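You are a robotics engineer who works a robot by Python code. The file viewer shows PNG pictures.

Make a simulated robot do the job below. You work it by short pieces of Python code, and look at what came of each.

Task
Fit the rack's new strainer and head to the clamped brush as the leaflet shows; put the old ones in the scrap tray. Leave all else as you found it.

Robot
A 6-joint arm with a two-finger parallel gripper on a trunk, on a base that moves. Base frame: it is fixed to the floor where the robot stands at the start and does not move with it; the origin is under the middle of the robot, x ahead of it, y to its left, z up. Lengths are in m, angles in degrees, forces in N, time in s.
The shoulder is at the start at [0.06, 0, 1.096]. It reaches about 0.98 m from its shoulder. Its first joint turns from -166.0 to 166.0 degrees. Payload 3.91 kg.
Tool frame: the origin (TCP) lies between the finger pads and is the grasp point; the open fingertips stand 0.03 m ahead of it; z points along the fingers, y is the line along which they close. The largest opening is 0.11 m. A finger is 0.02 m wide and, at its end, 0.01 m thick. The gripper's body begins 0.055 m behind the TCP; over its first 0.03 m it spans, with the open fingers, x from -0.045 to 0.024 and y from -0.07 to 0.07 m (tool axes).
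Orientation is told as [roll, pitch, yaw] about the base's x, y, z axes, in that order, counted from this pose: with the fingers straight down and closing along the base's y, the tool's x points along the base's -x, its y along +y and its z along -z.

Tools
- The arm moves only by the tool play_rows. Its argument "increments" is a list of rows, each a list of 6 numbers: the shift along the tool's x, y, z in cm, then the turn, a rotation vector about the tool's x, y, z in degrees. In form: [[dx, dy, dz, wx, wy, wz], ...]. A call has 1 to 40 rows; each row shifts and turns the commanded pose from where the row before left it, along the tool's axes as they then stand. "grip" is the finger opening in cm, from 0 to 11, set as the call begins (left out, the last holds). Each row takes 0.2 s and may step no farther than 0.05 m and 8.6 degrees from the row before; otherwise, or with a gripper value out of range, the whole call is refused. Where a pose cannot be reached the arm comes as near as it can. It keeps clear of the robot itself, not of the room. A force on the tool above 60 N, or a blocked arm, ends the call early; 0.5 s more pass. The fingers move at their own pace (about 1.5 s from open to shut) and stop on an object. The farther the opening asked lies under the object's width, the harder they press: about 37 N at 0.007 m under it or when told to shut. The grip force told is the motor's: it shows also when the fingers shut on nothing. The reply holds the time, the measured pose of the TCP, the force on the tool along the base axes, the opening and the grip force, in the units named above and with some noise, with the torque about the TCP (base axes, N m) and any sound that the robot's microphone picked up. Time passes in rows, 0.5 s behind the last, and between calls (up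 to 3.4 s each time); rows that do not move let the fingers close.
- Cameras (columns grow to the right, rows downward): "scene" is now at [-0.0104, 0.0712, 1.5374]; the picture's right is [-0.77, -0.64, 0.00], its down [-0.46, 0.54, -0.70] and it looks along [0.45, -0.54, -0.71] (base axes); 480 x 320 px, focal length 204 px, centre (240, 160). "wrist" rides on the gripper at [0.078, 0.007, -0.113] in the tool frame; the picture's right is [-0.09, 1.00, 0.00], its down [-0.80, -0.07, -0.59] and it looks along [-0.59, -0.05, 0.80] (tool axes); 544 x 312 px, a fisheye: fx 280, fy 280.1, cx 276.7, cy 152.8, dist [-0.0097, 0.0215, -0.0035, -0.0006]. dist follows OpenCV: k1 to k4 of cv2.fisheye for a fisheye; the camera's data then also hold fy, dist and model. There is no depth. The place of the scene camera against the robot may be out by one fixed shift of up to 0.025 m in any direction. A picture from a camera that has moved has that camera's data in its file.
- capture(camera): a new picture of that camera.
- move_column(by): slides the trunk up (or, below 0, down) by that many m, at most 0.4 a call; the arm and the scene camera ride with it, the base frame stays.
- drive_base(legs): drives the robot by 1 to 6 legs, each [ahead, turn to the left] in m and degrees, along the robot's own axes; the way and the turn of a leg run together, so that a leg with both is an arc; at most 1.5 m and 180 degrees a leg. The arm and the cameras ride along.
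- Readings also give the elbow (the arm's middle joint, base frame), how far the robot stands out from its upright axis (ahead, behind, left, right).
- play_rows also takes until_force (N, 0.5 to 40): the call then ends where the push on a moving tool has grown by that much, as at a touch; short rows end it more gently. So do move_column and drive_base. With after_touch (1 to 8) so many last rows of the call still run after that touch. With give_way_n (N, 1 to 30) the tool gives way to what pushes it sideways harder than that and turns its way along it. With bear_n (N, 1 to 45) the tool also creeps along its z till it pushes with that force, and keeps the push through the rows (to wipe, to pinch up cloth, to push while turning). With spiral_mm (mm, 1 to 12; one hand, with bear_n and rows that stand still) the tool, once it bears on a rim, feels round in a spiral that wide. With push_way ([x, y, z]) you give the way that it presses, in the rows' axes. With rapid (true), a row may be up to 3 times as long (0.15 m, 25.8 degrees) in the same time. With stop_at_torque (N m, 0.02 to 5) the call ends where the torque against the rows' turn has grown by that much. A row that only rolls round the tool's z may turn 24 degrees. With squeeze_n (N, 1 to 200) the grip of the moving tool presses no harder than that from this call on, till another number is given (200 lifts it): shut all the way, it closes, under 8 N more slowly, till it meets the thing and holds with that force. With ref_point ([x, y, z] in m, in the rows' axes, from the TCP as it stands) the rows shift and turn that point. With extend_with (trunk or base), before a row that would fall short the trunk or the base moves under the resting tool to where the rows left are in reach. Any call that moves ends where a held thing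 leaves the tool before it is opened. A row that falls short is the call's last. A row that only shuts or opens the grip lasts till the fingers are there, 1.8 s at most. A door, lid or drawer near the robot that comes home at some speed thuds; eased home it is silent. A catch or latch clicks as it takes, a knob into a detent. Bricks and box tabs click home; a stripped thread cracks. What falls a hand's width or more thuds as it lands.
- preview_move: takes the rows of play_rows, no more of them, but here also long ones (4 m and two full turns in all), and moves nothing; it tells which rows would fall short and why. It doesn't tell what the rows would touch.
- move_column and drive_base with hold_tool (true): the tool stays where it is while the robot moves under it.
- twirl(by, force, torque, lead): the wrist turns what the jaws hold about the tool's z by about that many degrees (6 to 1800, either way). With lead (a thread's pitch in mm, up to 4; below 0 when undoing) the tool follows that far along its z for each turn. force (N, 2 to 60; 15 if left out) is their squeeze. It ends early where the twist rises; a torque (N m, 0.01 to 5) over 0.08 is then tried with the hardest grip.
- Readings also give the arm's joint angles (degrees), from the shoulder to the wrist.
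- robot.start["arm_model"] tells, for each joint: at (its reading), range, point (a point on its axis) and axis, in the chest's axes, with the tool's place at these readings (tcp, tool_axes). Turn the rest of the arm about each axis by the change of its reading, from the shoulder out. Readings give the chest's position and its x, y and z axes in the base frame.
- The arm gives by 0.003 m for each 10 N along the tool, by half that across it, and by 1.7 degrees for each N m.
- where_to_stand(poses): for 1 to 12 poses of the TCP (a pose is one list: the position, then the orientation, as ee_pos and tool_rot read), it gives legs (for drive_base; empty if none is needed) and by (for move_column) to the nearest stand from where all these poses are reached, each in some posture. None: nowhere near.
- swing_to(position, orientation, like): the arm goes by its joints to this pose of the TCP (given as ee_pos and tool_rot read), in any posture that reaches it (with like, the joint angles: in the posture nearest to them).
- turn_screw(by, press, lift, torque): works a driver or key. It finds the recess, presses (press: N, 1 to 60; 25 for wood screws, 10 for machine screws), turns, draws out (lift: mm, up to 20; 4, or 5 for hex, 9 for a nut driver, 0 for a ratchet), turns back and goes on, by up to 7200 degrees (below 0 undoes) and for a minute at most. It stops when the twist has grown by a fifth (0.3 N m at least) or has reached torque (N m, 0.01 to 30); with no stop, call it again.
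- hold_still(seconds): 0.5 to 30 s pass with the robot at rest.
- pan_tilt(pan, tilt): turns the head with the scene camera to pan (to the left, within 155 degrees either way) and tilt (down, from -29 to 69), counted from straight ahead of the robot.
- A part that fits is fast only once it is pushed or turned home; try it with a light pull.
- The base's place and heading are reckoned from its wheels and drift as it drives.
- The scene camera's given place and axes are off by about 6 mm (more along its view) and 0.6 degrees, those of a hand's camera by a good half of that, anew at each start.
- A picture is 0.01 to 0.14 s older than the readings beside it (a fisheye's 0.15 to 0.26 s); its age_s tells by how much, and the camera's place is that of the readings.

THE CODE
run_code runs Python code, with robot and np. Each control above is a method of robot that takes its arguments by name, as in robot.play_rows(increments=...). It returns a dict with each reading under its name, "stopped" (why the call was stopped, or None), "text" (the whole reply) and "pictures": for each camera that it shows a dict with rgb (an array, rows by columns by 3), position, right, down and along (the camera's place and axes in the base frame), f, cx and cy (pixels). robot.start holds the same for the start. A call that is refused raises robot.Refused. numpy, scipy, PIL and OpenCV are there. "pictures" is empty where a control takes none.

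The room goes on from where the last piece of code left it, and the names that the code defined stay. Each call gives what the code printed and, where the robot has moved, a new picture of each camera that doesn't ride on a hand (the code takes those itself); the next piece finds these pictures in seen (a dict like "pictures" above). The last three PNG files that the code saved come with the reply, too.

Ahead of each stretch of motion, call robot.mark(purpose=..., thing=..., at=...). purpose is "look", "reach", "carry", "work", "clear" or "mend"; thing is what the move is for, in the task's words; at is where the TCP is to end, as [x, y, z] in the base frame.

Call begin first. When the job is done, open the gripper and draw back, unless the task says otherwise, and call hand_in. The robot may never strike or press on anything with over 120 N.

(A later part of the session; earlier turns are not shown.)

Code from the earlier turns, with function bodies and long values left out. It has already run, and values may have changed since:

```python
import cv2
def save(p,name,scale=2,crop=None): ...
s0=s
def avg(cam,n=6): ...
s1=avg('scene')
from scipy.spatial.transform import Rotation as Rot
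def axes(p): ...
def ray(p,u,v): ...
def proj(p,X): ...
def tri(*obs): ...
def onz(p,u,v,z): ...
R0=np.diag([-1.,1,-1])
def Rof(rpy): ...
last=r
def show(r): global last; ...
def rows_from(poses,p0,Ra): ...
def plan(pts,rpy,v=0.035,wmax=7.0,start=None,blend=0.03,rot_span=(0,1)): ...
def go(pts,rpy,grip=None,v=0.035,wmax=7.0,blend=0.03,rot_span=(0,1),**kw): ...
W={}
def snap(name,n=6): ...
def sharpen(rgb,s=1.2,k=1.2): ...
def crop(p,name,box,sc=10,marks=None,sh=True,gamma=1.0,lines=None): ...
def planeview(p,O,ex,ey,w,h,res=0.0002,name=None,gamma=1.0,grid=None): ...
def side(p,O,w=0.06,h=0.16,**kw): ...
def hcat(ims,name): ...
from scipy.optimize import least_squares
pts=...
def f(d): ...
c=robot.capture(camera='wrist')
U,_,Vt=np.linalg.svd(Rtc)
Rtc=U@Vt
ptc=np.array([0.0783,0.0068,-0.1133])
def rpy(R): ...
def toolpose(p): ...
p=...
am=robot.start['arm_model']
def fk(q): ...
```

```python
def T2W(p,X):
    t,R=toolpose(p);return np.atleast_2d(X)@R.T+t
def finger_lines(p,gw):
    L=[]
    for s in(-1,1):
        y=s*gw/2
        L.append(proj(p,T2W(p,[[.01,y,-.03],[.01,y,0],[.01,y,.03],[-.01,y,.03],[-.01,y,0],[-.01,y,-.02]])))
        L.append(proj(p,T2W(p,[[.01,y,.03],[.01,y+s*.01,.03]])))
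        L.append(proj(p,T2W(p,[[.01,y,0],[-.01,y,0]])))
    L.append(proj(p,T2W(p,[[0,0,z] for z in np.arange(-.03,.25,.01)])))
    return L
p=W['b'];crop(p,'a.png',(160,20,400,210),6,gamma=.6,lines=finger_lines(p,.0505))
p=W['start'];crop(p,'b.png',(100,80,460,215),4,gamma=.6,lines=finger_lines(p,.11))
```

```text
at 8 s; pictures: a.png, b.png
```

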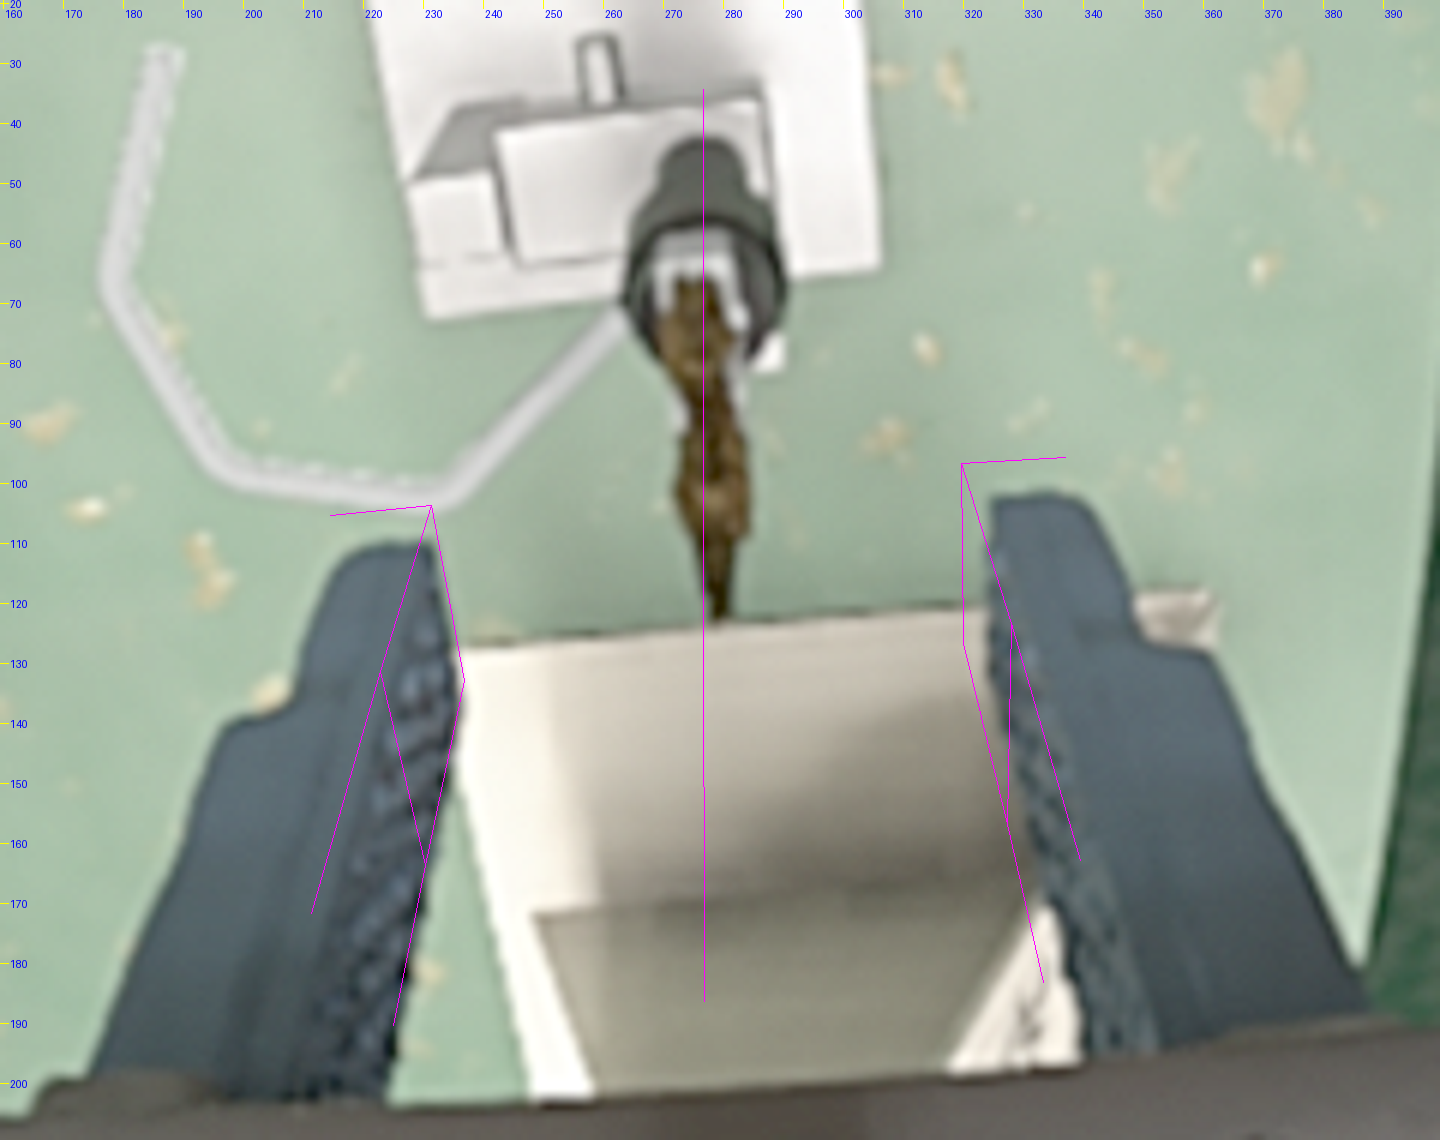

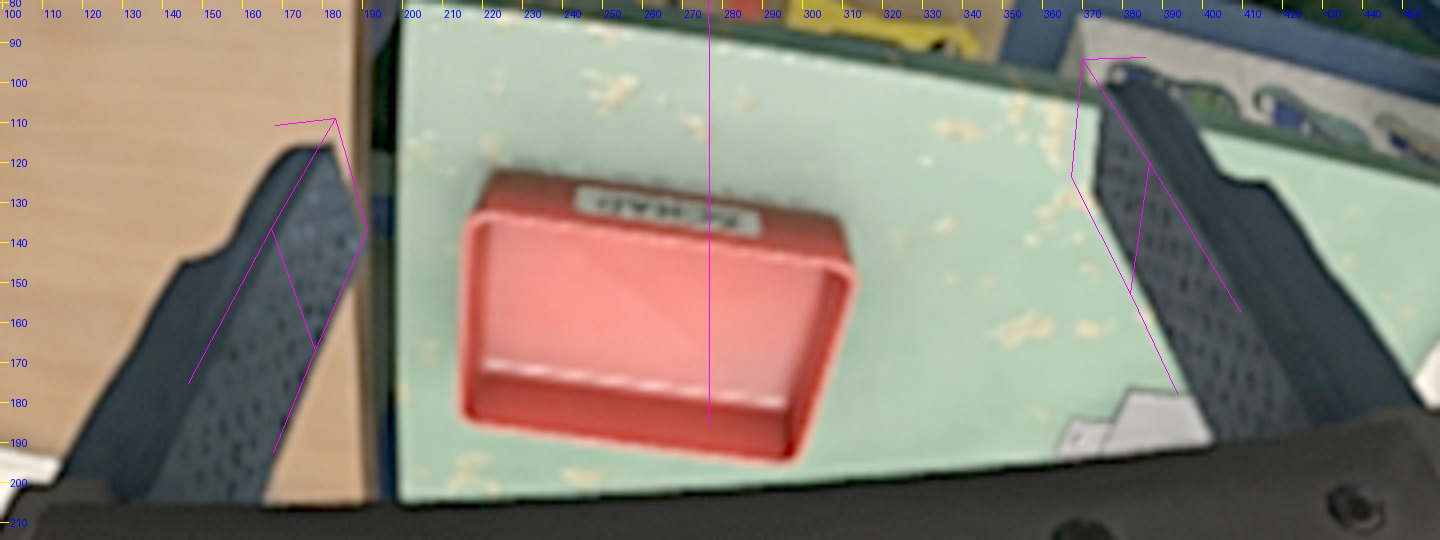

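```python
import scipy.sparse as sp
from scipy import ndimage as ndi
for k,p in W.items():
    p['t0'],p['R0']=toolpose(p)
    p['t0']=(p['t0']+p['ee'])/2
CAL=dict(he=np.zeros(6),zt=0.843,fg=np.array([0.03,0.01,0.0]))
def cam_of(t,R,he=None,base=None):
    he=CAL['he'] if he is None else he
    Rc=R@Rot.from_rotvec(he[3:]).as_matrix()@Rtc
    q=dict(base if base is not None else W['start']);q['position']=t+R@(ptc+he[:3]);q['right'],q['down'],q['along']=Rc.T;q['t']=t;q['R']=R;return q
def C(k,he=None,d=None):
    p=W[k];d=p.get('d',np.zeros(6)) if d is None else d
    return cam_of(p['t0']+d[:3],Rot.from_rotvec(d[3:]).as_matrix()@p['R0'],he,p)
RES=0.0006;GX=np.arange(0.15,0.85,RES);GY=np.arange(-0.72,0.0,RES)
def ortho(k):
    p=C(k);X,Y=np.meshgrid(GX,GY);P=np.c_[X.ravel(),Y.ravel(),np.full(X.size,CAL['zt'])]
    uv=proj(p,P).reshape(X.shape+(2,)).astype(np.float32)
    f=p['rgb'].astype(np.float32)
    ch=(f[...,0]-f[...,2]*.5-f[...,1]*.5)/(f.sum(2)/3+5)
    green=(f[...,1]>f[...,0]*1.06)&(f[...,1]>f[...,2]*1.08)&(f[...,1]>75)
    yel=(f[...,1]>f[...,0]*0.9)&(f[...,1]>f[...,2]*1.1)&(f[...,1]>100)
    m=ndi.binary_erosion(ndi.binary_closing(green|yel,iterations=1),iterations=3)
    return cv2.remap(ch,uv[...,0],uv[...,1],cv2.INTER_CUBIC),cv2.remap(m.astype(np.float32),uv[...,0],uv[...,1],cv2.INTER_LINEAR)>.99,p
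FE=[] # dict(xy,tpl,obs{k:uv})
H=14
def add_view(k,S=12):
    im,m,p=ortho(k);ok=ndi.minimum_filter(m.astype(np.uint8),2*H+3)>0;n=0
    for f in FE:
        f['obs'].pop(k,None)
        i=int(round((f['xy'][1]-GY[0])/RES));j=int(round((f['xy'][0]-GX[0])/RES))
        if not(H+S<=i<im.shape[0]-H-S and H+S<=j<im.shape[1]-H-S) or not ok[i,j]: continue
        c=cv2.matchTemplate(im[i-H-S:i+H+S+1,j-H-S:j+H+S+1],f['tpl'],cv2.TM_CCOEFF_NORMED)
        a,b=np.unravel_index(c.argmax(),c.shape)
        if c.max()<.75 or a in(0,2*S) or b in(0,2*S): continue
        da=.5*(c[a-1,b]-c[a+1,b])/(c[a-1,b]-2*c[a,b]+c[a+1,b]);db=.5*(c[a,b-1]-c[a,b+1])/(c[a,b-1]-2*c[a,b]+c[a,b+1])
        f['obs'][k]=proj(p,[GX[0]+(j+b+db-S)*RES,GY[0]+(i+a+da-S)*RES,CAL['zt']])[0];n+=1
    sc=cv2.GaussianBlur(im,(0,0),2.5)-cv2.GaussianBlur(im,(0,0),7);sc[~ok]=0
    I,J=np.nonzero((sc==ndi.maximum_filter(sc,15))&(sc>.022));nn=0
    for i,j in zip(I,J):
        xy=np.array([GX[j],GY[i]])
        if min(i,j)<H or i>=im.shape[0]-H or j>=im.shape[1]-H: continue
        if any(np.linalg.norm(f['xy']-xy)<.009 for f in FE): continue
        FE.append(dict(xy=xy,tpl=im[i-H:i+H+1,j-H:j+H+1].copy(),obs={k:proj(p,[*xy,CAL['zt']])[0]}));nn+=1
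    print(k,'matched',n,'new',nn)
FING=[(.0503,-1,1,(231,110)),(.0503,1,1,(324.6,102.3)),(.0503,-1,-1,(236.5,138)),(.0503,1,-1,(324,131)),(.11,-1,1,(182,115.3)),(.11,-1,-1,(191,141)),(.11,1,-1,(373,127.5)),(.0602,1,1,(333,102.3)),(.0602,1,-1,(332.3,131))]
def ba(verbose=True):
    ks=list(W);fs=[f for f in FE if len(f['obs'])>1];nk=len(ks)
    ob={k:([i for i,f in enumerate(fs) if k in f['obs']]) for k in ks};uv={k:np.array([fs[i]['obs'][k] for i in ob[k]]).reshape(-1,2) for k in ks}
    x0=np.r_[CAL['he'],CAL['zt'],CAL['fg'],np.concatenate([W[k].get('d',np.zeros(6)) for k in ks]),np.concatenate([f['xy'] for f in fs])]
    def res(x):
        he=x[:6];zt=x[6];fg=x[7:10];D=x[10:10+6*nk].reshape(-1,6);P=x[10+6*nk:].reshape(-1,2)
        r=[he[:3]/.003,he[3:]/np.radians(.4),(fg-[.03,.01,0])/[.002,.001,.0005]]
        c=cam_of(np.zeros(3),np.eye(3),he)
        r.append((proj(c,[[sx*fg[1],sy*(g/2+fg[2]),fg[0]] for g,sy,sx,_ in FING])-[f[3] for f in FING]).ravel()/.7)
        for k,d in zip(ks,D):
            r+=[d[:3]/.0006,d[3:]/np.radians(.08)]
            if ob[k]:
                e=(proj(C(k,he,d),np.c_[P[ob[k]],np.full(len(ob[k]),zt)])-uv[k]).ravel()/.25
                r.append(np.sign(e)*np.sqrt(4*np.log1p(e*e/4)))
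        return np.concatenate(r)
    x=x0.copy()
    for it in range(15):
        r0=res(x);J=np.zeros((len(r0),len(x)));n0=10+6*nk
        for i in range(n0):
            y=x.copy();y[i]+=1e-6;J[:,i]=(res(y)-r0)/1e-6
        own=np.full(len(r0),-1);a=9+2*len(FING)
        for k in ks:
            a+=6;own[a:a+2*len(ob[k])]=np.repeat(ob[k],2);a+=2*len(ob[k])
        rr=np.nonzero(own>=0)[0]
        for c in(0,1):
            y=x.copy();y[n0+c::2]+=1e-6;J[rr,n0+2*own[rr]+c]=((res(y)-r0)/1e-6)[rr]
        dx=-np.linalg.solve(J.T@J+1e-3*np.eye(len(x)),J.T@r0);s=1
        while s>.01 and (res(x+s*dx)**2).sum()>(r0**2).sum(): s/=2
        x=x+s*dx
        if np.abs(s*dx[:n0]).max()<3e-6:break
    sd=np.sqrt(np.diag(np.linalg.inv(J.T@J+1e-3*np.eye(len(x)))))
    CAL.update(he=x[:6],zt=x[6],fg=x[7:10])
    for i,k in enumerate(ks):W[k]['d']=x[10+6*i:16+6*i]
    for f,xy in zip(fs,x[10+6*nk:].reshape(-1,2)):f['xy']=xy
    print('he mm',(x[:3]*1e3).round(2),'+-',(sd[:3]*1e3).round(2),'deg',np.degrees(x[3:6]).round(2),'zt',x[6].round(4),'+-',sd[6].round(4),'fg',x[7:10].round(4),'rms',np.sqrt(np.mean(res(x)**2)).round(2),len(fs))
    for k in (ks if verbose else ks[-1:]):print('  ',k,C(k)['t'].round(4),(W[k]['d'][:3]*1e3).round(1),np.degrees(W[k]['d'][3:]).round(2))
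for k in('b','a','start'):add_view(k)
ba()
```

```text
b matched 0 new 55
a matched 10 new 34
start matched 16 new 4
he mm [ 0.73 -1.15  2.82] +- [0.75 0.4  1.78] deg [ 0.03  0.19 -0.06] zt 0.8373 +- 0.0021 fg [0.0288 0.0094 0.0009] rms 0.49 25
   start [ 0.0796 -0.439   1.1121] [-0.1  0.3 -0.3] [-0.01  0.02 -0.  ]
   a [ 0.3037 -0.2344  1.1148] [-0.1 -0.   0.5] [-0.02 -0.02  0.11]
   b [ 0.3952 -0.2313  1.081 ] [ 0.1 -0.2 -0.2] [-0.01  0.02 -0.08]
at 8 s; pictures: none, as the robot has not moved
```

```python
A=C('a');B=C('b')
print('tip',tri((A,330.5,175.5),(B,278,123.5)))
print('short tip',tri((A,298.5,160),(B,274.8,80)))
print('clamp corner',tri((A,293.5,100),(B,285.5,36.3)))
pc=[tri((A,272.3,70.7),(B,301.7,4.5)),tri((A,327,67.7),(B,306.2,64.2)),tri((A,327.3,126.8),(B,230.3,72.8)),tri((A,277.8,130),(B,220.3,15))]
print(pc)
print((onz(A,265.8,93.3,.843)+onz(A,335.7,88.4,.843))/2)
BX=np.array([0.3972,-0.2322])
def circ(p,xy,z,r,n=48):
    a=np.linspace(0,2*np.pi,n);return proj(p,np.c_[xy[0]+r*np.cos(a),xy[1]+r*np.sin(a),np.full(n,z)])
hcat([side(q,[*BX,0.97],gamma=.6,res=.00015,h=.18) for q in (A,B)],'a.png')
m=[(0.905,.007),(0.94,.011),(0.968,.011),(0.978,.008)]
hcat([crop(A,None,(280,85,345,185),10,gamma=.6,lines=[circ(A,BX,*c) for c in m]),crop(B,None,(245,28,310,128),10,gamma=.6,lines=[circ(B,BX,*c) for c in m])],'b.png')
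s2=avg('scene',8)
def f(d):
    q=dict(s1);q['position']=s1['position']+d
    return np.r_[np.concatenate([proj(q,onz(A,a[0],a[1],a[2]-.005))[0]-b for a,b in pts]),proj(q,tri((A,330.5,175.5),(B,278,123.5))[0])[0]-(324.1,161)]
o=least_squares(f,np.zeros(3));print(o.x,o.fun.round(1));SD=o.x
def SC(s):
    q=dict(s);q['position']=s['position']+SD;return q
hcat([side(SC(q),[*BX,0.97],gamma=.6,res=.0002,h=.22,w=.08) for q in (s0,s1,s2)],'c.png')
```

```text
tip (array([ 0.4006, -0.2193,  1.0344]), [0.0005, 0.0005])
short tip (array([ 0.3927, -0.2433,  1.0131]), [0.0028, 0.0028])
clamp corner (array([ 0.3833, -0.242 ,  0.8965]), [0.0005, 0.0005])
[(array([ 0.3539, -0.2617,  0.8419]), [0.0003, 0.0003]), (array([ 0.3739, -0.1859,  0.8435]), [0.0001, 0.0001]), (array([ 0.4702, -0.2107,  0.8445]), [0.0004, 0.0004]), (array([ 0.4493, -0.2867,  0.8461]), [0.001, 0.001])]
[ 0.3967 -0.2326  0.843 ]
[ 0.01354282  0.0049972  -0.00883874] [-0.   0.4  0.2  0.1  0.6 -0.2  0.3 -0.2 -0.8 -0.2 -0.3 -0.2 -0.1 -0.5
  0.1  0.7]
at 8 s; pictures: a.png, b.png, c.png
```

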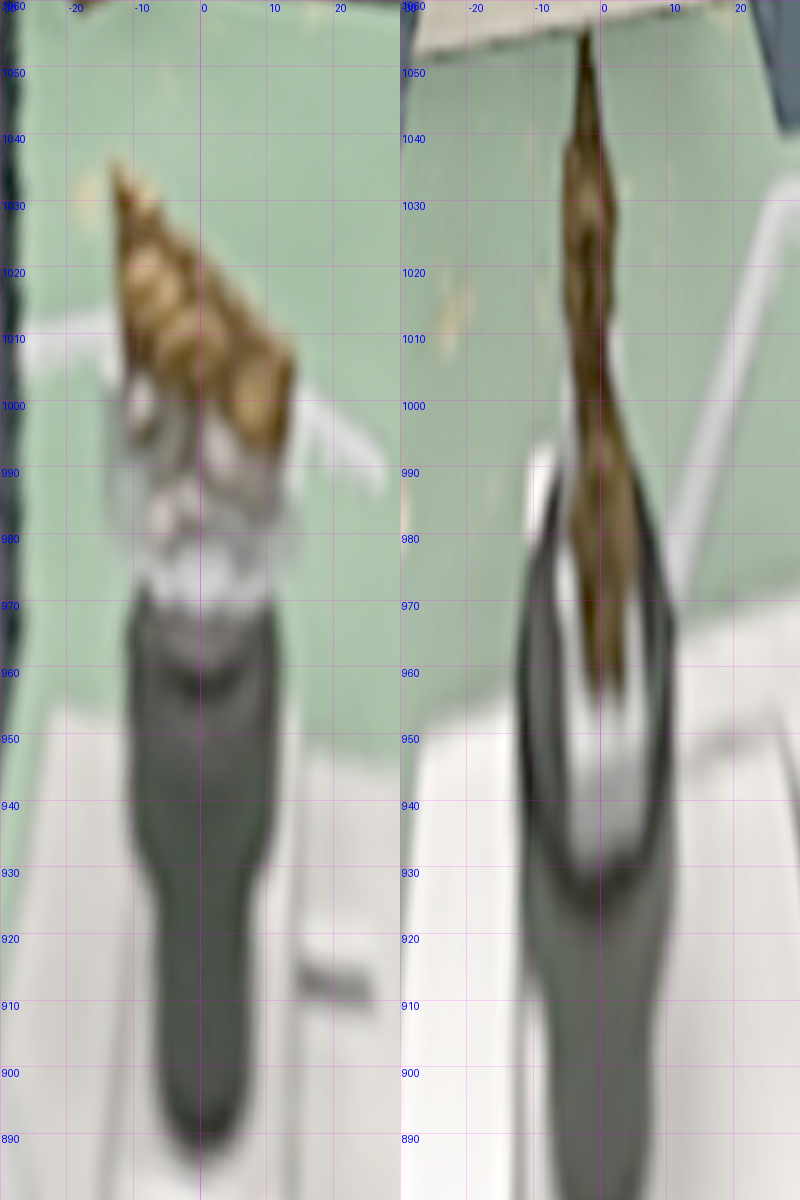

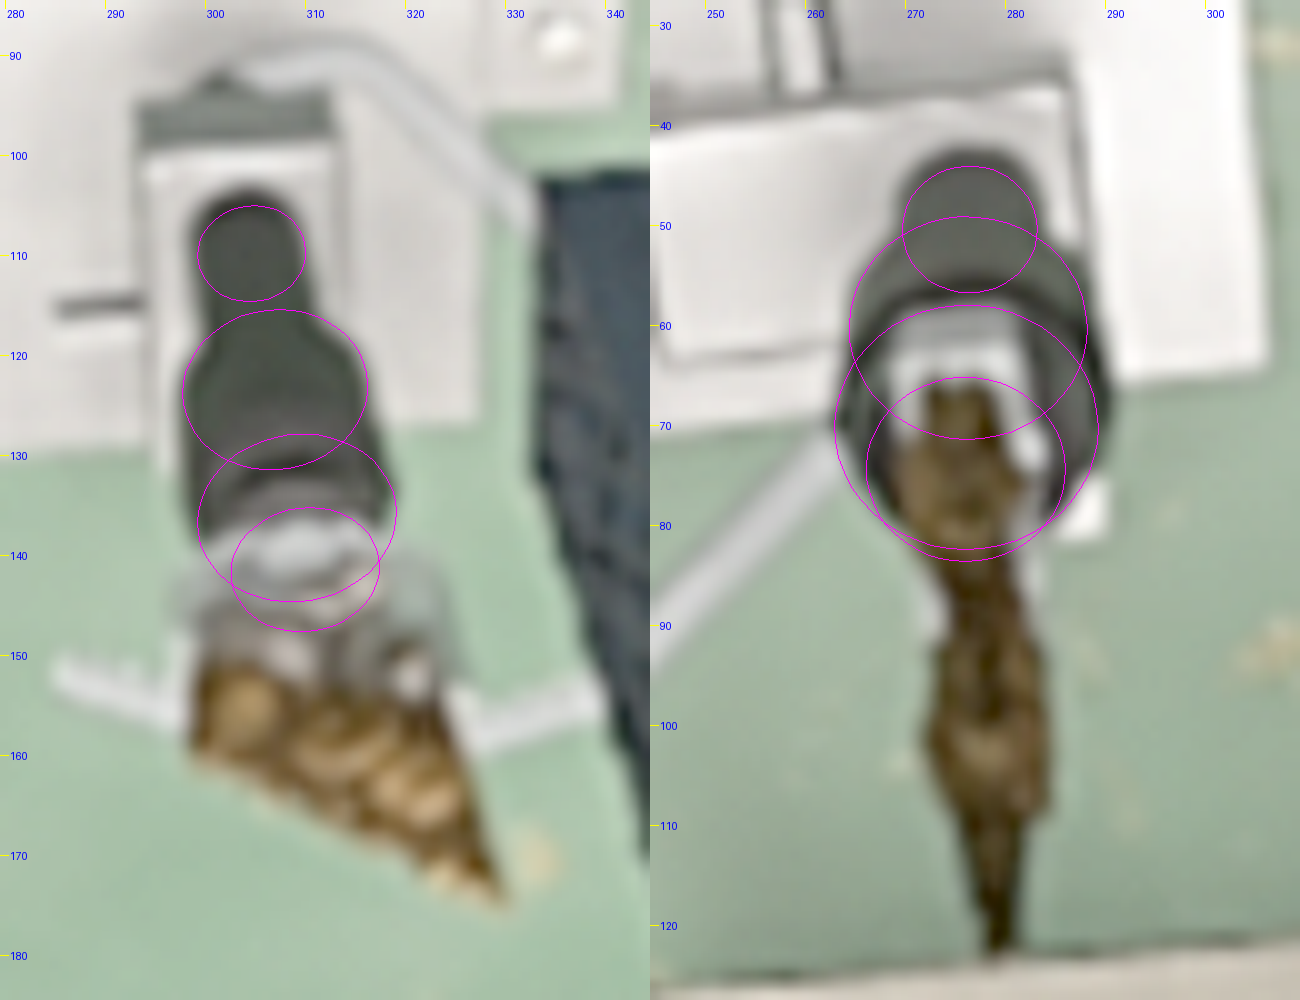

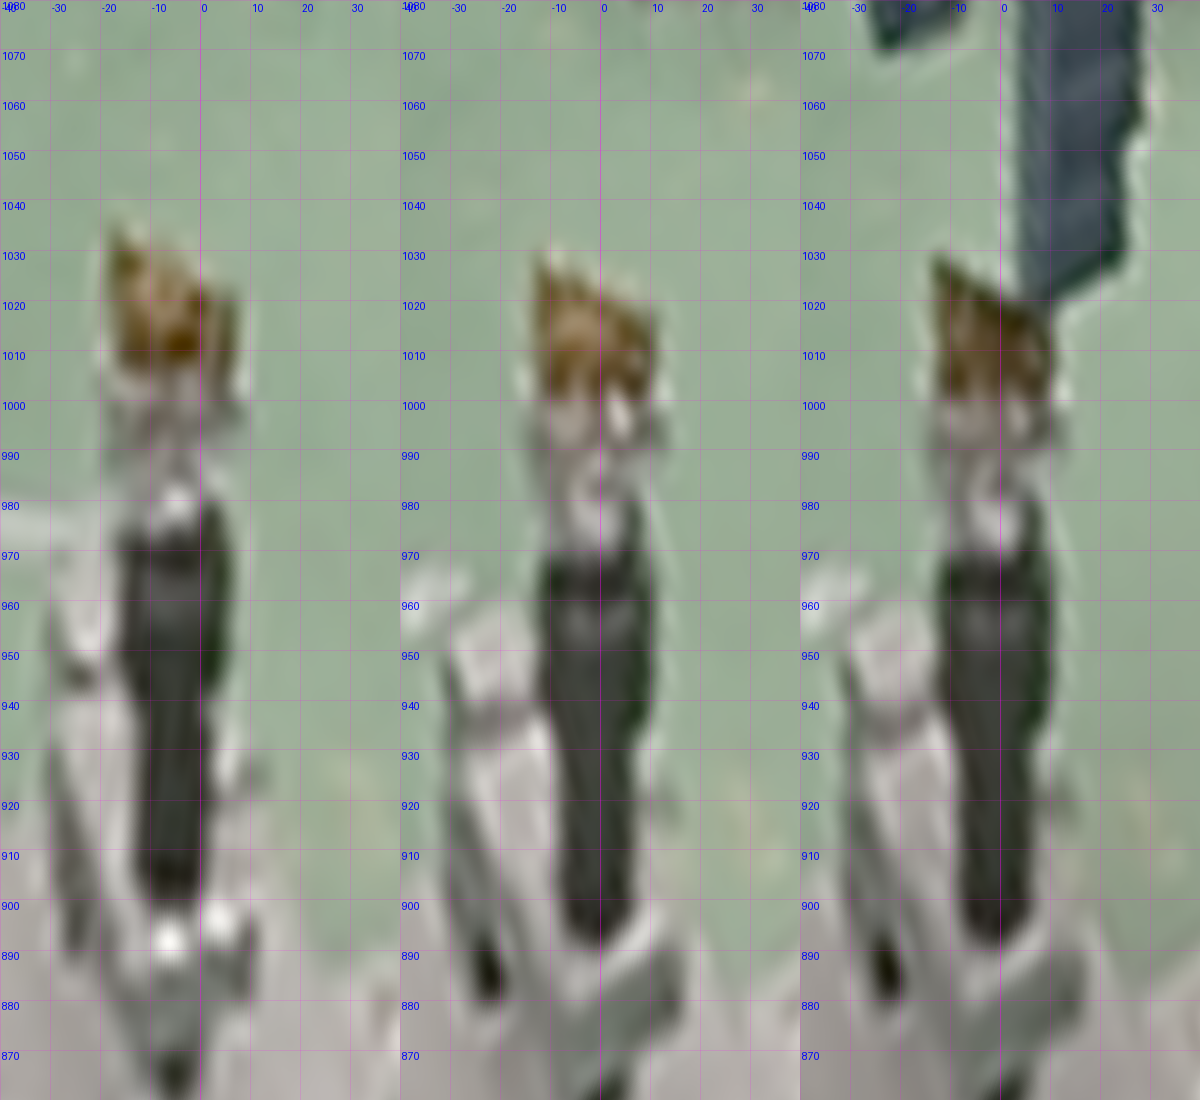

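```python
def look(k,n=8,fit=True):
    p=snap(k,n);p['t0'],p['R0']=toolpose(p);p['t0']=(p['t0']+p['ee'])/2
    p['R0']=Rot.from_matrix([p['R0'],Rof(p['rot'])]).mean().as_matrix()
    add_view(k)
    if fit: ba(False)
    c=C(k);print('tool',c['t'].round(4),rpy(c['R']).round(2));return c
def gov(k,pts,ang,grip=None,v=0.035,wmax=7.0,blend=0.03,rot_span=(0,1),tail=0,**kw):
    c=C(k)
    if np.ndim(pts)==1: pts=[pts]
    rows=plan(pts,ang,v,wmax,start=dict(ee_pos=c['t'],tool_rot=rpy(c['R'])),blend=blend,rot_span=rot_span)+[[0]*6]*tail
    if grip is not None: kw['grip']=grip
    return show(robot.play_rows(increments=rows,**kw))
BX=np.array([0.3967,-0.2324])
gov('b',[*BX,1.013],[0,0,74.5],grip=2.6,v=0.02)
c=look('c');crop(c,'a.png',(180,20,380,210),6,gamma=.6,lines=[circ(c,BX,*x) for x in [(0.897,.0075),(0.942,.011),(0.968,.011)]])
side(SC(avg('scene')),[*BX,0.97],gamma=.6,res=.0002,h=.2,w=.1,name='b.png')
```

```text
{'t': 9.2, 'ee_pos': [0.3975, -0.2322, 1.0129], 'tool_rot': [0.3, 0.0, 74.4], 'wrist_force': [0.5, -0.3, -0.2], 'torque': [0.0, 0.0, 0.01], 'gripper_width': 0.0264, 'grip_force': 0.0, 'stopped': None}
    joint angles: [34.6, 15.0, 0.0, 124.1, 0.0, 41.3, -109.0]
    joints allow a turn about the tool's z of: [280.0, -60.0]
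c matched 42 new 12
he mm [ 0.89 -0.95  2.66] +- [0.72 0.39 1.77] deg [ 0.12  0.18 -0.07] zt 0.8375 +- 0.002 fg [0.0288 0.0094 0.0009] rms 0.45 58
   c [ 0.3974 -0.2327  1.0142] [0.7 0.1 1. ] [ 0.01 -0.17  0.1 ]
tool [ 0.3974 -0.2327  1.0142] [ 0.15 -0.13 74.54]
at 9 s; pictures: scene, a.png, b.png
```

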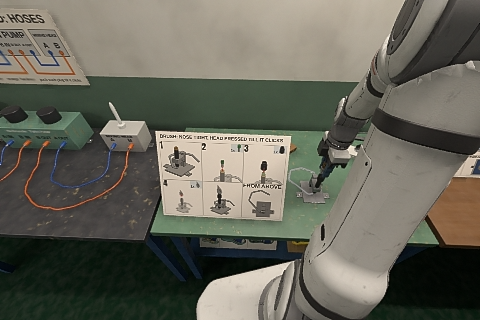

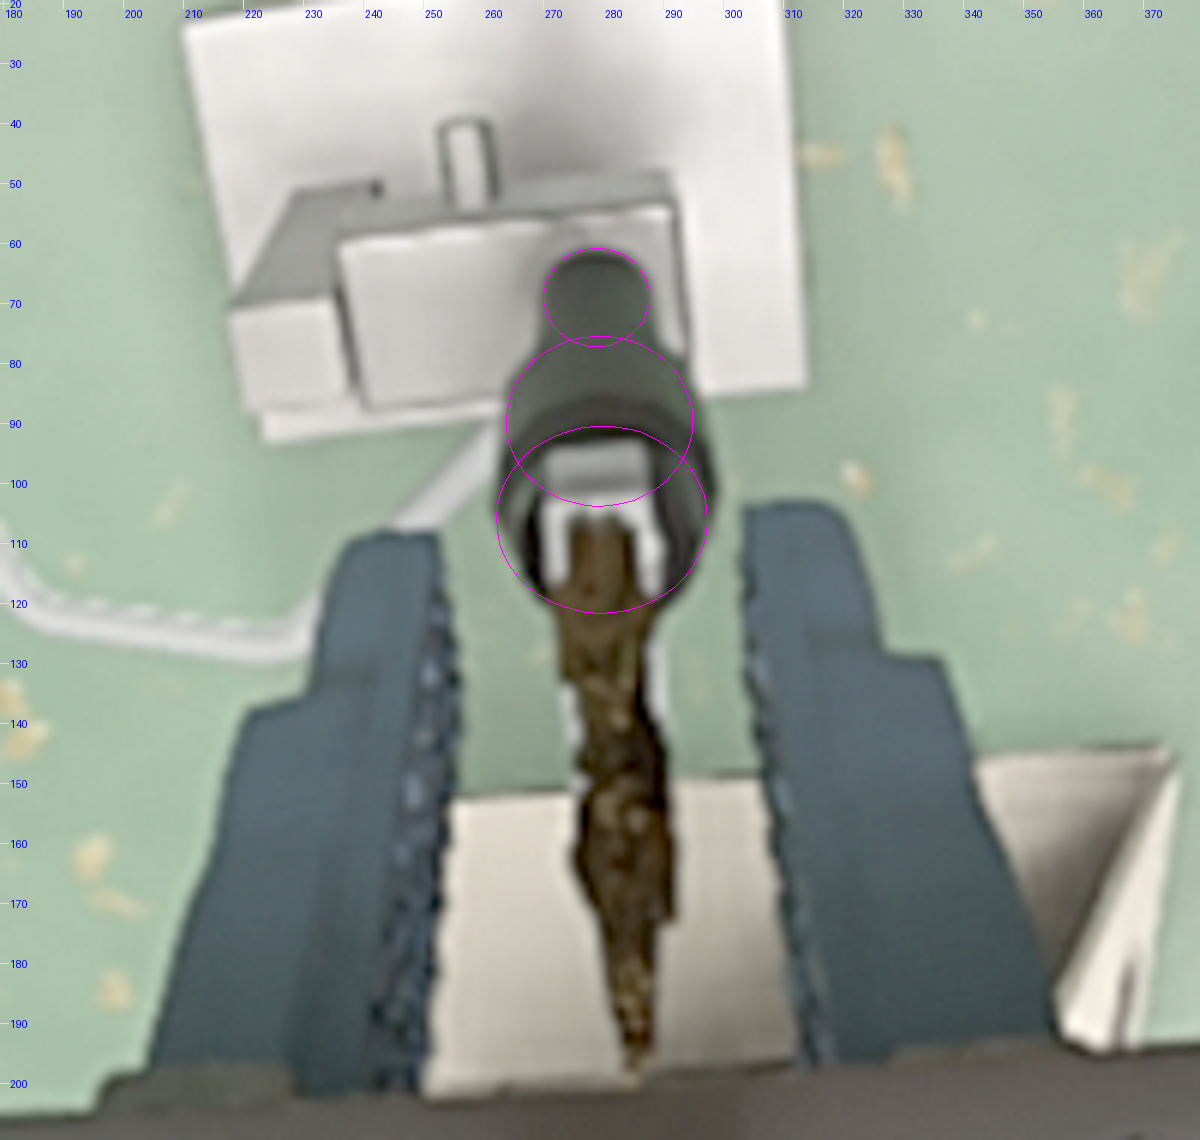

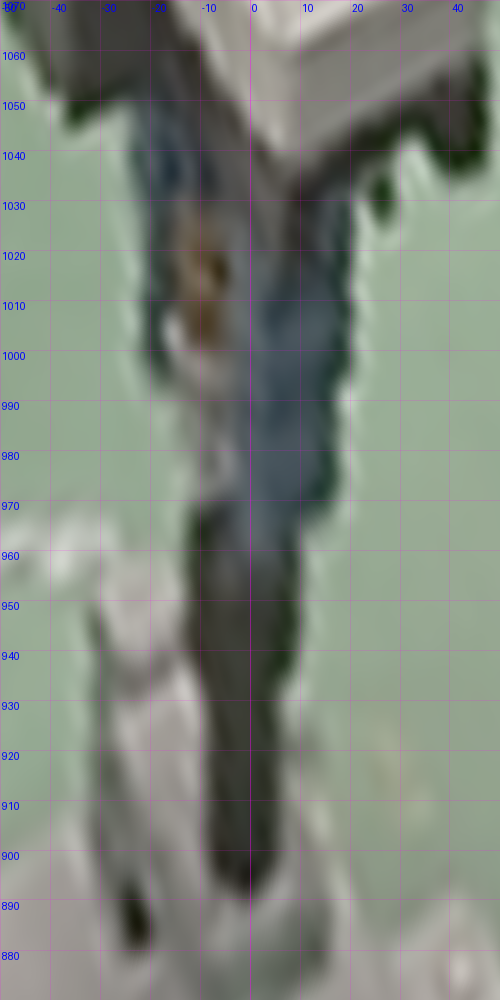

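```python
Z6=[0]*6
show(robot.play_rows(increments=[Z6],grip=0))
c=look('d');crop(c,'a.png',(200,50,360,200),6,gamma=.6)
```

```text
{'t': 10.2, 'ee_pos': [0.3967, -0.2322, 1.0125], 'tool_rot': [0.4, -0.1, 74.5], 'wrist_force': [-2.5, 0.2, 1.7], 'torque': [0.01, 0.06, 0.02], 'gripper_width': 0.0079, 'grip_force': 37.1, 'stopped': None}
    mean force: [-1.03, 0.0, 0.19]
    joint angles: [34.6, 15.0, 0.0, 124.1, -0.1, 41.4, -108.9]
    joints allow a turn about the tool's z of: [280.0, -60.0]
    heard: pop
d matched 57 new 2
he mm [ 0.96 -1.    2.55] +- [0.69 0.37 1.77] deg [ 0.1   0.18 -0.09] zt 0.8381 +- 0.0019 fg [0.0288 0.0094 0.001 ] rms 0.47 72
   d [ 0.3969 -0.2327  1.0121] [ 0.1 -0.3 -0.9] [-0.03 -0.09  0.07]
tool [ 0.3969 -0.2327  1.0121] [ 0.31 -0.1  74.53]
at 10 s; pictures: scene, a.png
```

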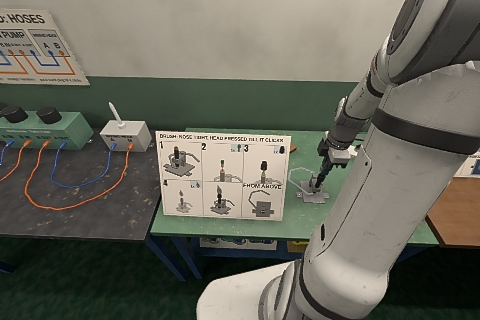

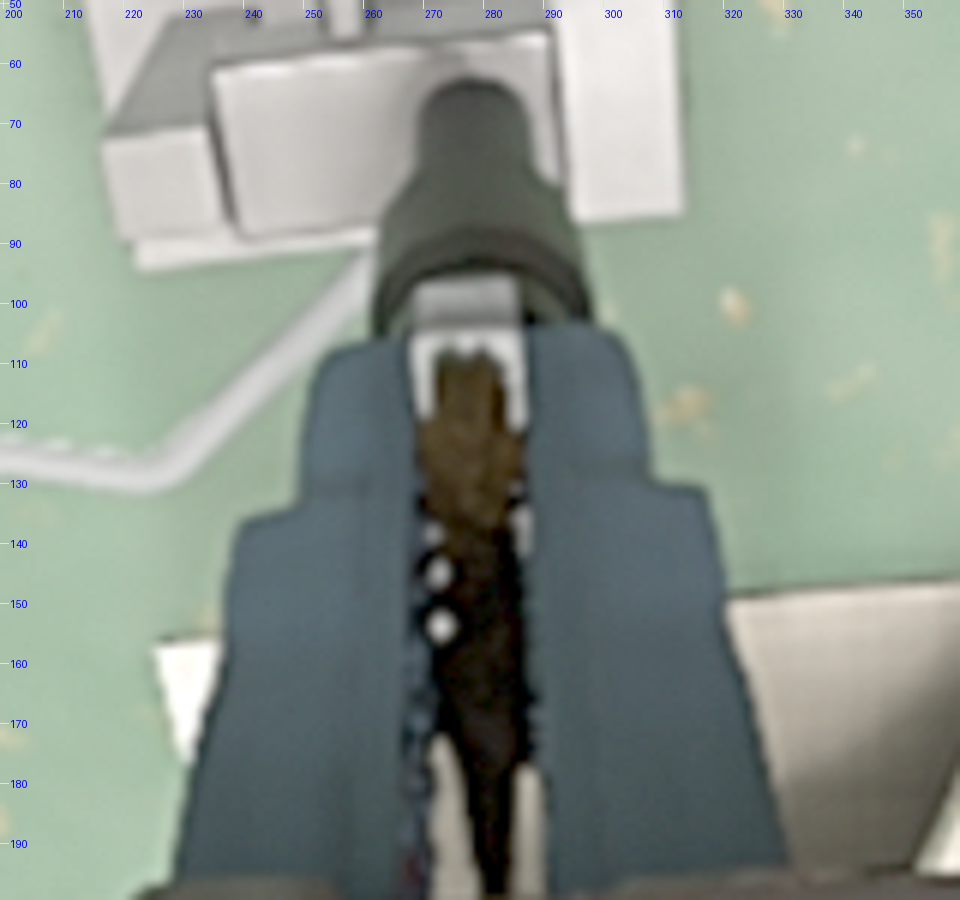

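```python
robot.mark(purpose='work',thing='old head',at=[*BX,1.052])
up=[.15,.2,.25,.3,.4,.5,.7,.8,.7]
show(robot.play_rows(increments=[[0,0,-d,0,0,0] for d in up],until_force=35))
c=look('e');crop(c,'a.png',(200,20,360,200),6,gamma=.6)
side(SC(avg('scene')),[*BX,0.99],gamma=.6,res=.0002,h=.2,w=.1,name='b.png')
A=C('a');S0=C('start')
for a,b in [((168,116),(299,194)),((95,125),(215,185)),((72,68),(216,133.5)),((155,44.5),(313,145.5))]:print(tri((A,*a),(S0,*b)))
```

```text
{'t': 12.8, 'ee_pos': [0.3968, -0.232, 1.0534], 'tool_rot': [0.3, -0.1, 74.4], 'wrist_force': [0.1, -0.7, 0.4], 'torque': [-0.03, 0.02, -0.05], 'gripper_width': 0.0079, 'grip_force': 37.2, 'stopped': None}
    joint angles: [34.6, 10.9, 0.0, 121.7, 0.0, 47.7, -109.0]
    joints allow a turn about the tool's z of: [280.0, -60.0]
e matched 62 new 0
he mm [ 1.05 -1.09  2.46] +- [0.67 0.35 1.76] deg [ 0.08  0.18 -0.1 ] zt 0.8385 +- 0.0019 fg [0.0289 0.0094 0.001 ] rms 0.52 78
   e [ 0.3969 -0.2326  1.0527] [ 0.4 -0.1 -1.2] [-0.04 -0.06  0.1 ]
tool [ 0.3969 -0.2326  1.0527] [ 0.21 -0.13 74.48]
(array([ 0.3493, -0.4256,  0.8751]), [0.0022, 0.0022])
(array([ 0.3129, -0.5667,  0.8758]), [0.0005, 0.0005])
(array([ 0.2106, -0.5422,  0.8753]), [0.0006, 0.0006])
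(array([ 0.2493, -0.3967,  0.8663]), [0.0028, 0.0028])
at 13 s; pictures: scene, a.png, b.png
```

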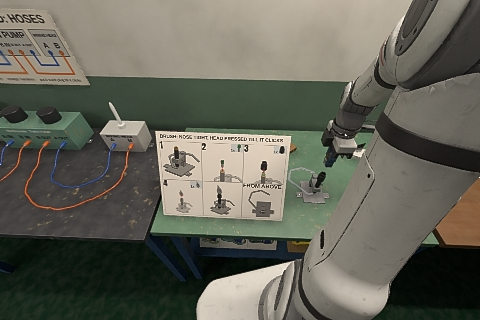

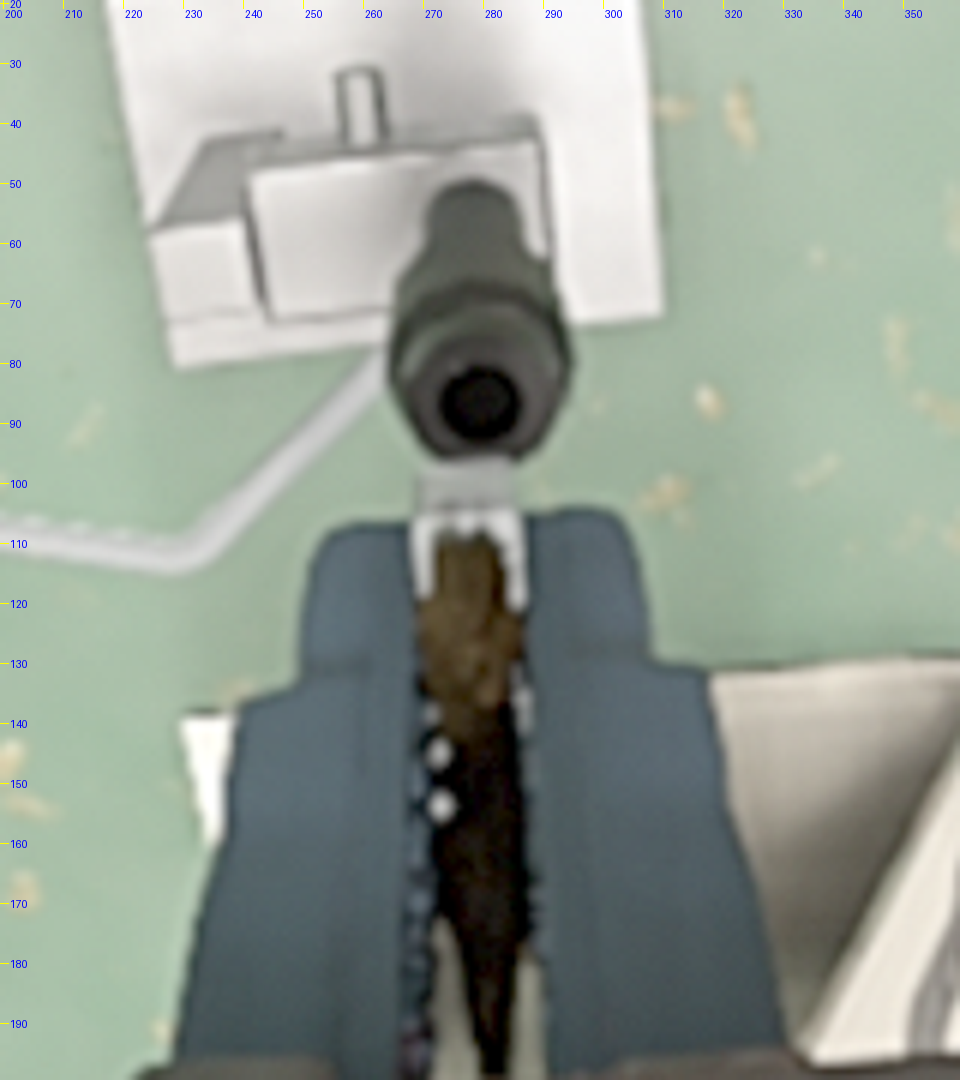

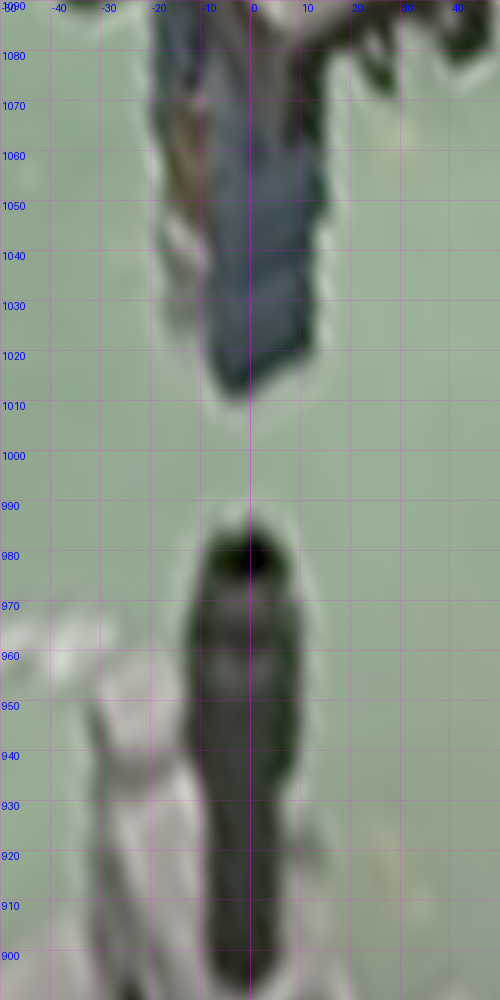

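```python
TR=np.array([0.281,-0.486])
robot.mark(purpose='carry',thing='old head',at=[*TR,0.893])
gov('e',[(0.37,-0.29,1.06),(TR[0],TR[1],0.99),(*TR,0.905)],[0,0,74.5],v=0.045,blend=0.06)
show(robot.play_rows(increments=[[0,0,.4,0,0,0]]*6,until_force=2.5))
c=look('f');save(c,'w.png',2)
```

```text
{'t': 15.9, 'ee_pos': [0.2828, -0.4868, 0.9061], 'tool_rot': [-0.1, 0.1, 74.5], 'wrist_force': [0.6, -0.3, 0.7], 'torque': [0.02, 0.02, -0.01], 'gripper_width': 0.0079, 'grip_force': 36.9, 'stopped': None}
    joint angles: [65.4, 39.0, 0.0, 103.8, -0.1, 37.1, -139.8]
    joints allow a turn about the tool's z of: [310.0, -30.0]
{'t': 17.7, 'ee_pos': [0.2832, -0.4874, 0.887], 'tool_rot': [-0.1, 0.1, 74.5], 'wrist_force': [-1.0, 0.6, 1.8], 'torque': [0.02, 0.0, 0.01], 'gripper_width': 0.0079, 'grip_force': 37.3, 'stopped': "stopped in row 6: the force on the tool changed by as much as was asked; the commanded pose now lies on the row's line, as far along as the tool got"}
    joint angles: [65.4, 40.9, 0.0, 103.8, -0.1, 35.1, -139.8]
    joints allow a turn about the tool's z of: [310.0, -30.0]
    stopped in row 6: the force on the tool changed by as much as was asked; the commanded pose now lies on the row's line, as far along as the tool got
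f matched 13 new 22
he mm [ 0.84 -1.19  2.63] +- [0.54 0.3  1.75] deg [ 0.02  0.21 -0.07] zt 0.8392 +- 0.0018 fg [0.0288 0.0094 0.0009] rms 0.54 84
   f [ 0.2831 -0.4874  0.8868] [ 0.2 -0.2 -0.9] [0.02 0.01 0.02]
tool [ 0.2831 -0.4874  0.8868] [-7.000e-02  5.000e-02  7.452e+01]
at 18 s; pictures: scene, w.png
```

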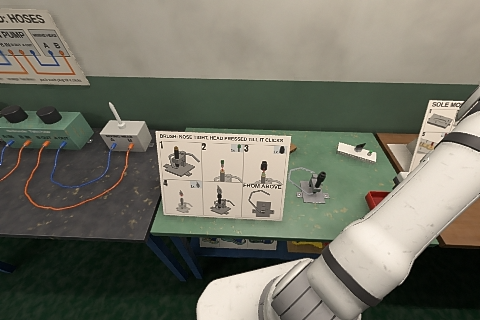

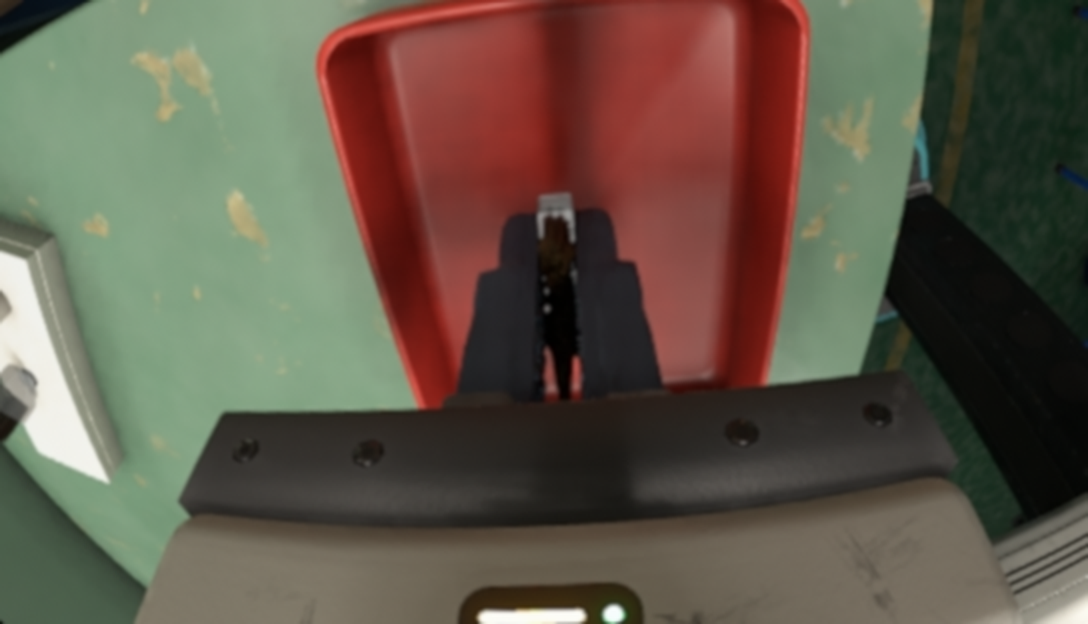

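```python
robot.mark(purpose='clear',thing='old head',at=[0.29,-0.47,0.99])
show(robot.play_rows(increments=[Z6],grip=3.8))
gov('f',[(0.283,-0.487,0.95),(0.295,-0.46,0.99)],[0,0,60],v=0.04,blend=0.03,rot_span=(.5,1))
c=look('g');save(c,'w.png',2)
```

```text
{'t': 18.4, 'ee_pos': [0.2832, -0.4874, 0.8867], 'tool_rot': [0.0, 0.1, 74.5], 'wrist_force': [-0.2, -0.6, 0.4], 'torque': [0.01, 0.0, 0.01], 'gripper_width': 0.0376, 'grip_force': 0.1, 'stopped': None}
    mean force: [-0.28, 0.04, 0.22]
    joint angles: [65.4, 41.0, 0.0, 103.8, -0.1, 35.1, -139.8]
    joints allow a turn about the tool's z of: [310.0, -30.0]
{'t': 20.2, 'ee_pos': [0.2927, -0.4588, 0.991], 'tool_rot': [-0.2, 0.2, 60.1], 'wrist_force': [1.0, -0.4, -0.1], 'torque': [0.02, 0.01, -0.02], 'gripper_width': 0.0376, 'grip_force': 0.1, 'stopped': None}
    joint angles: [63.1, 28.5, 0.0, 106.1, 0.1, 45.0, -123.2]
    joints allow a turn about the tool's z of: [290.0, -50.0]
g matched 20 new 14
he mm [ 1.04 -1.11  2.52] +- [0.51 0.29 1.75] deg [ 0.03  0.18 -0.04] zt 0.8396 +- 0.0018 fg [0.029  0.0094 0.001 ] rms 0.54 96
   g [ 0.2935 -0.4594  0.9905] [ 0.7 -0.6 -1. ] [-0.02 -0.04  0.17]
tool [ 0.2935 -0.4594  0.9905] [-0.32  0.15 60.25]
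at 20 s; pictures: scene, w.png
```

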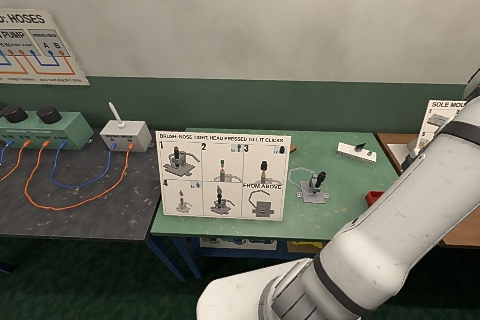

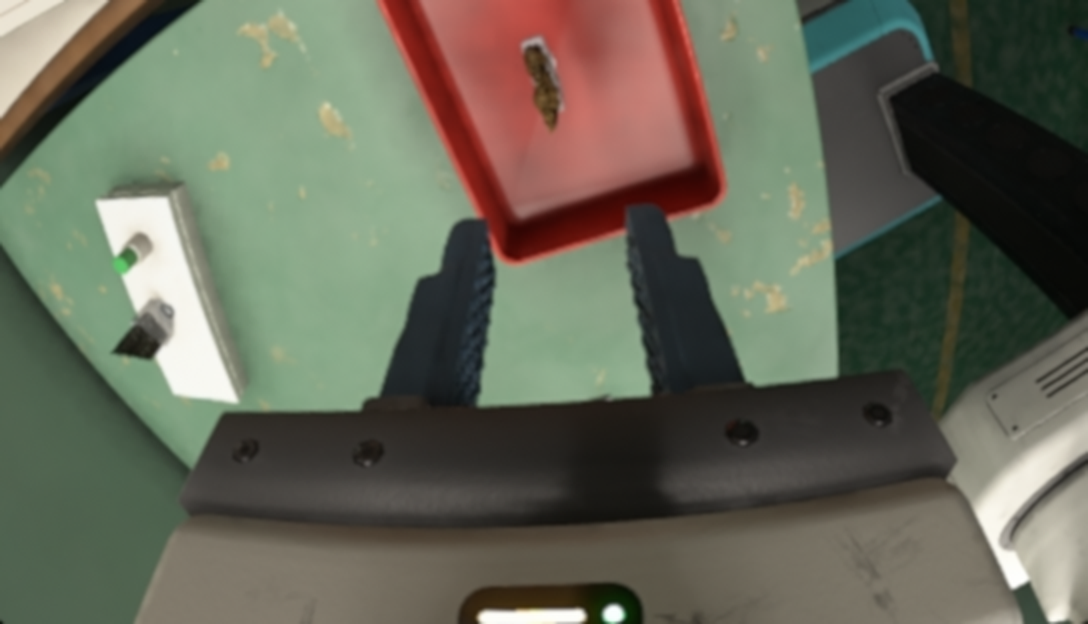

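```python
G=C('g');s3=SC(avg('scene',8))
crop(G,'a.png',(40,85,130,205),10,gamma=.8)
print('strainer top',tri((G,60,133),(s3,370.8,150.6)))
print('head tip',tri((G,56,175),(s3,365.7,142.2)))
print('rack corners',tri((G,48,100),(s3,375.7,152)),tri((G,85,98),(s3,375.4,161.6)),tri((G,119,201),(s3,337.3,150.3)),tri((G,86,197),(s3,338.8,141.8)))
robot.mark(purpose='reach',thing='nose',at=[*BX,0.976])
gov('g',[(0.375,-0.28,1.045),(*BX,1.03)],[0,0,-15.5],grip=3.8,v=0.045,wmax=8,blend=0.05)
c=look('h');crop(c,'b.png',(200,20,360,200),6,gamma=.6,lines=[circ(c,BX,*x) for x in [(0.897,.0075),(0.942,.011),(0.968,.011),(0.978,.0045)]])
```

```text
strainer top (array([ 0.5306, -0.5595,  0.8837]), [0.0004, 0.0004])
head tip (array([ 0.5529, -0.5316,  0.9174]), [0.0017, 0.0017])
rack corners (array([ 0.5368, -0.6024,  0.8579]), [0.0014, 0.0014]) (array([ 0.4854, -0.5636,  0.8587]), [0.001, 0.001]) (array([ 0.584 , -0.4379,  0.8593]), [0.0004, 0.0004]) (array([ 0.635 , -0.4751,  0.8585]), [0.0004, 0.0004])
{'t': 23.7, 'ee_pos': [0.3983, -0.2335, 1.0301], 'tool_rot': [0.3, 0.5, -15.7], 'wrist_force': [-0.5, -0.1, -0.2], 'torque': [0.03, -0.01, 0.02], 'gripper_width': 0.0376, 'grip_force': 0.2, 'stopped': None}
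    joint angles: [34.6, 13.3, 0.0, 122.7, 0.2, 44.5, -19.0]
    joints allow a turn about the tool's z of: [190.0, -150.0]
h matched 28 new 6
he mm [ 1.02 -1.22  2.56] +- [0.47 0.26 1.73] deg [-0.01  0.18 -0.04] zt 0.8396 +- 0.0018 fg [0.0289 0.0094 0.001 ] rms 0.58 104
   h [ 0.3982 -0.2338  1.0311] [ 0.  -0.1  0.1] [ 0.05 -0.04 -0.03]
tool [ 0.3982 -0.2338  1.0311] [  0.29   0.45 -15.78]
at 24 s; pictures: scene, a.png, b.png
```

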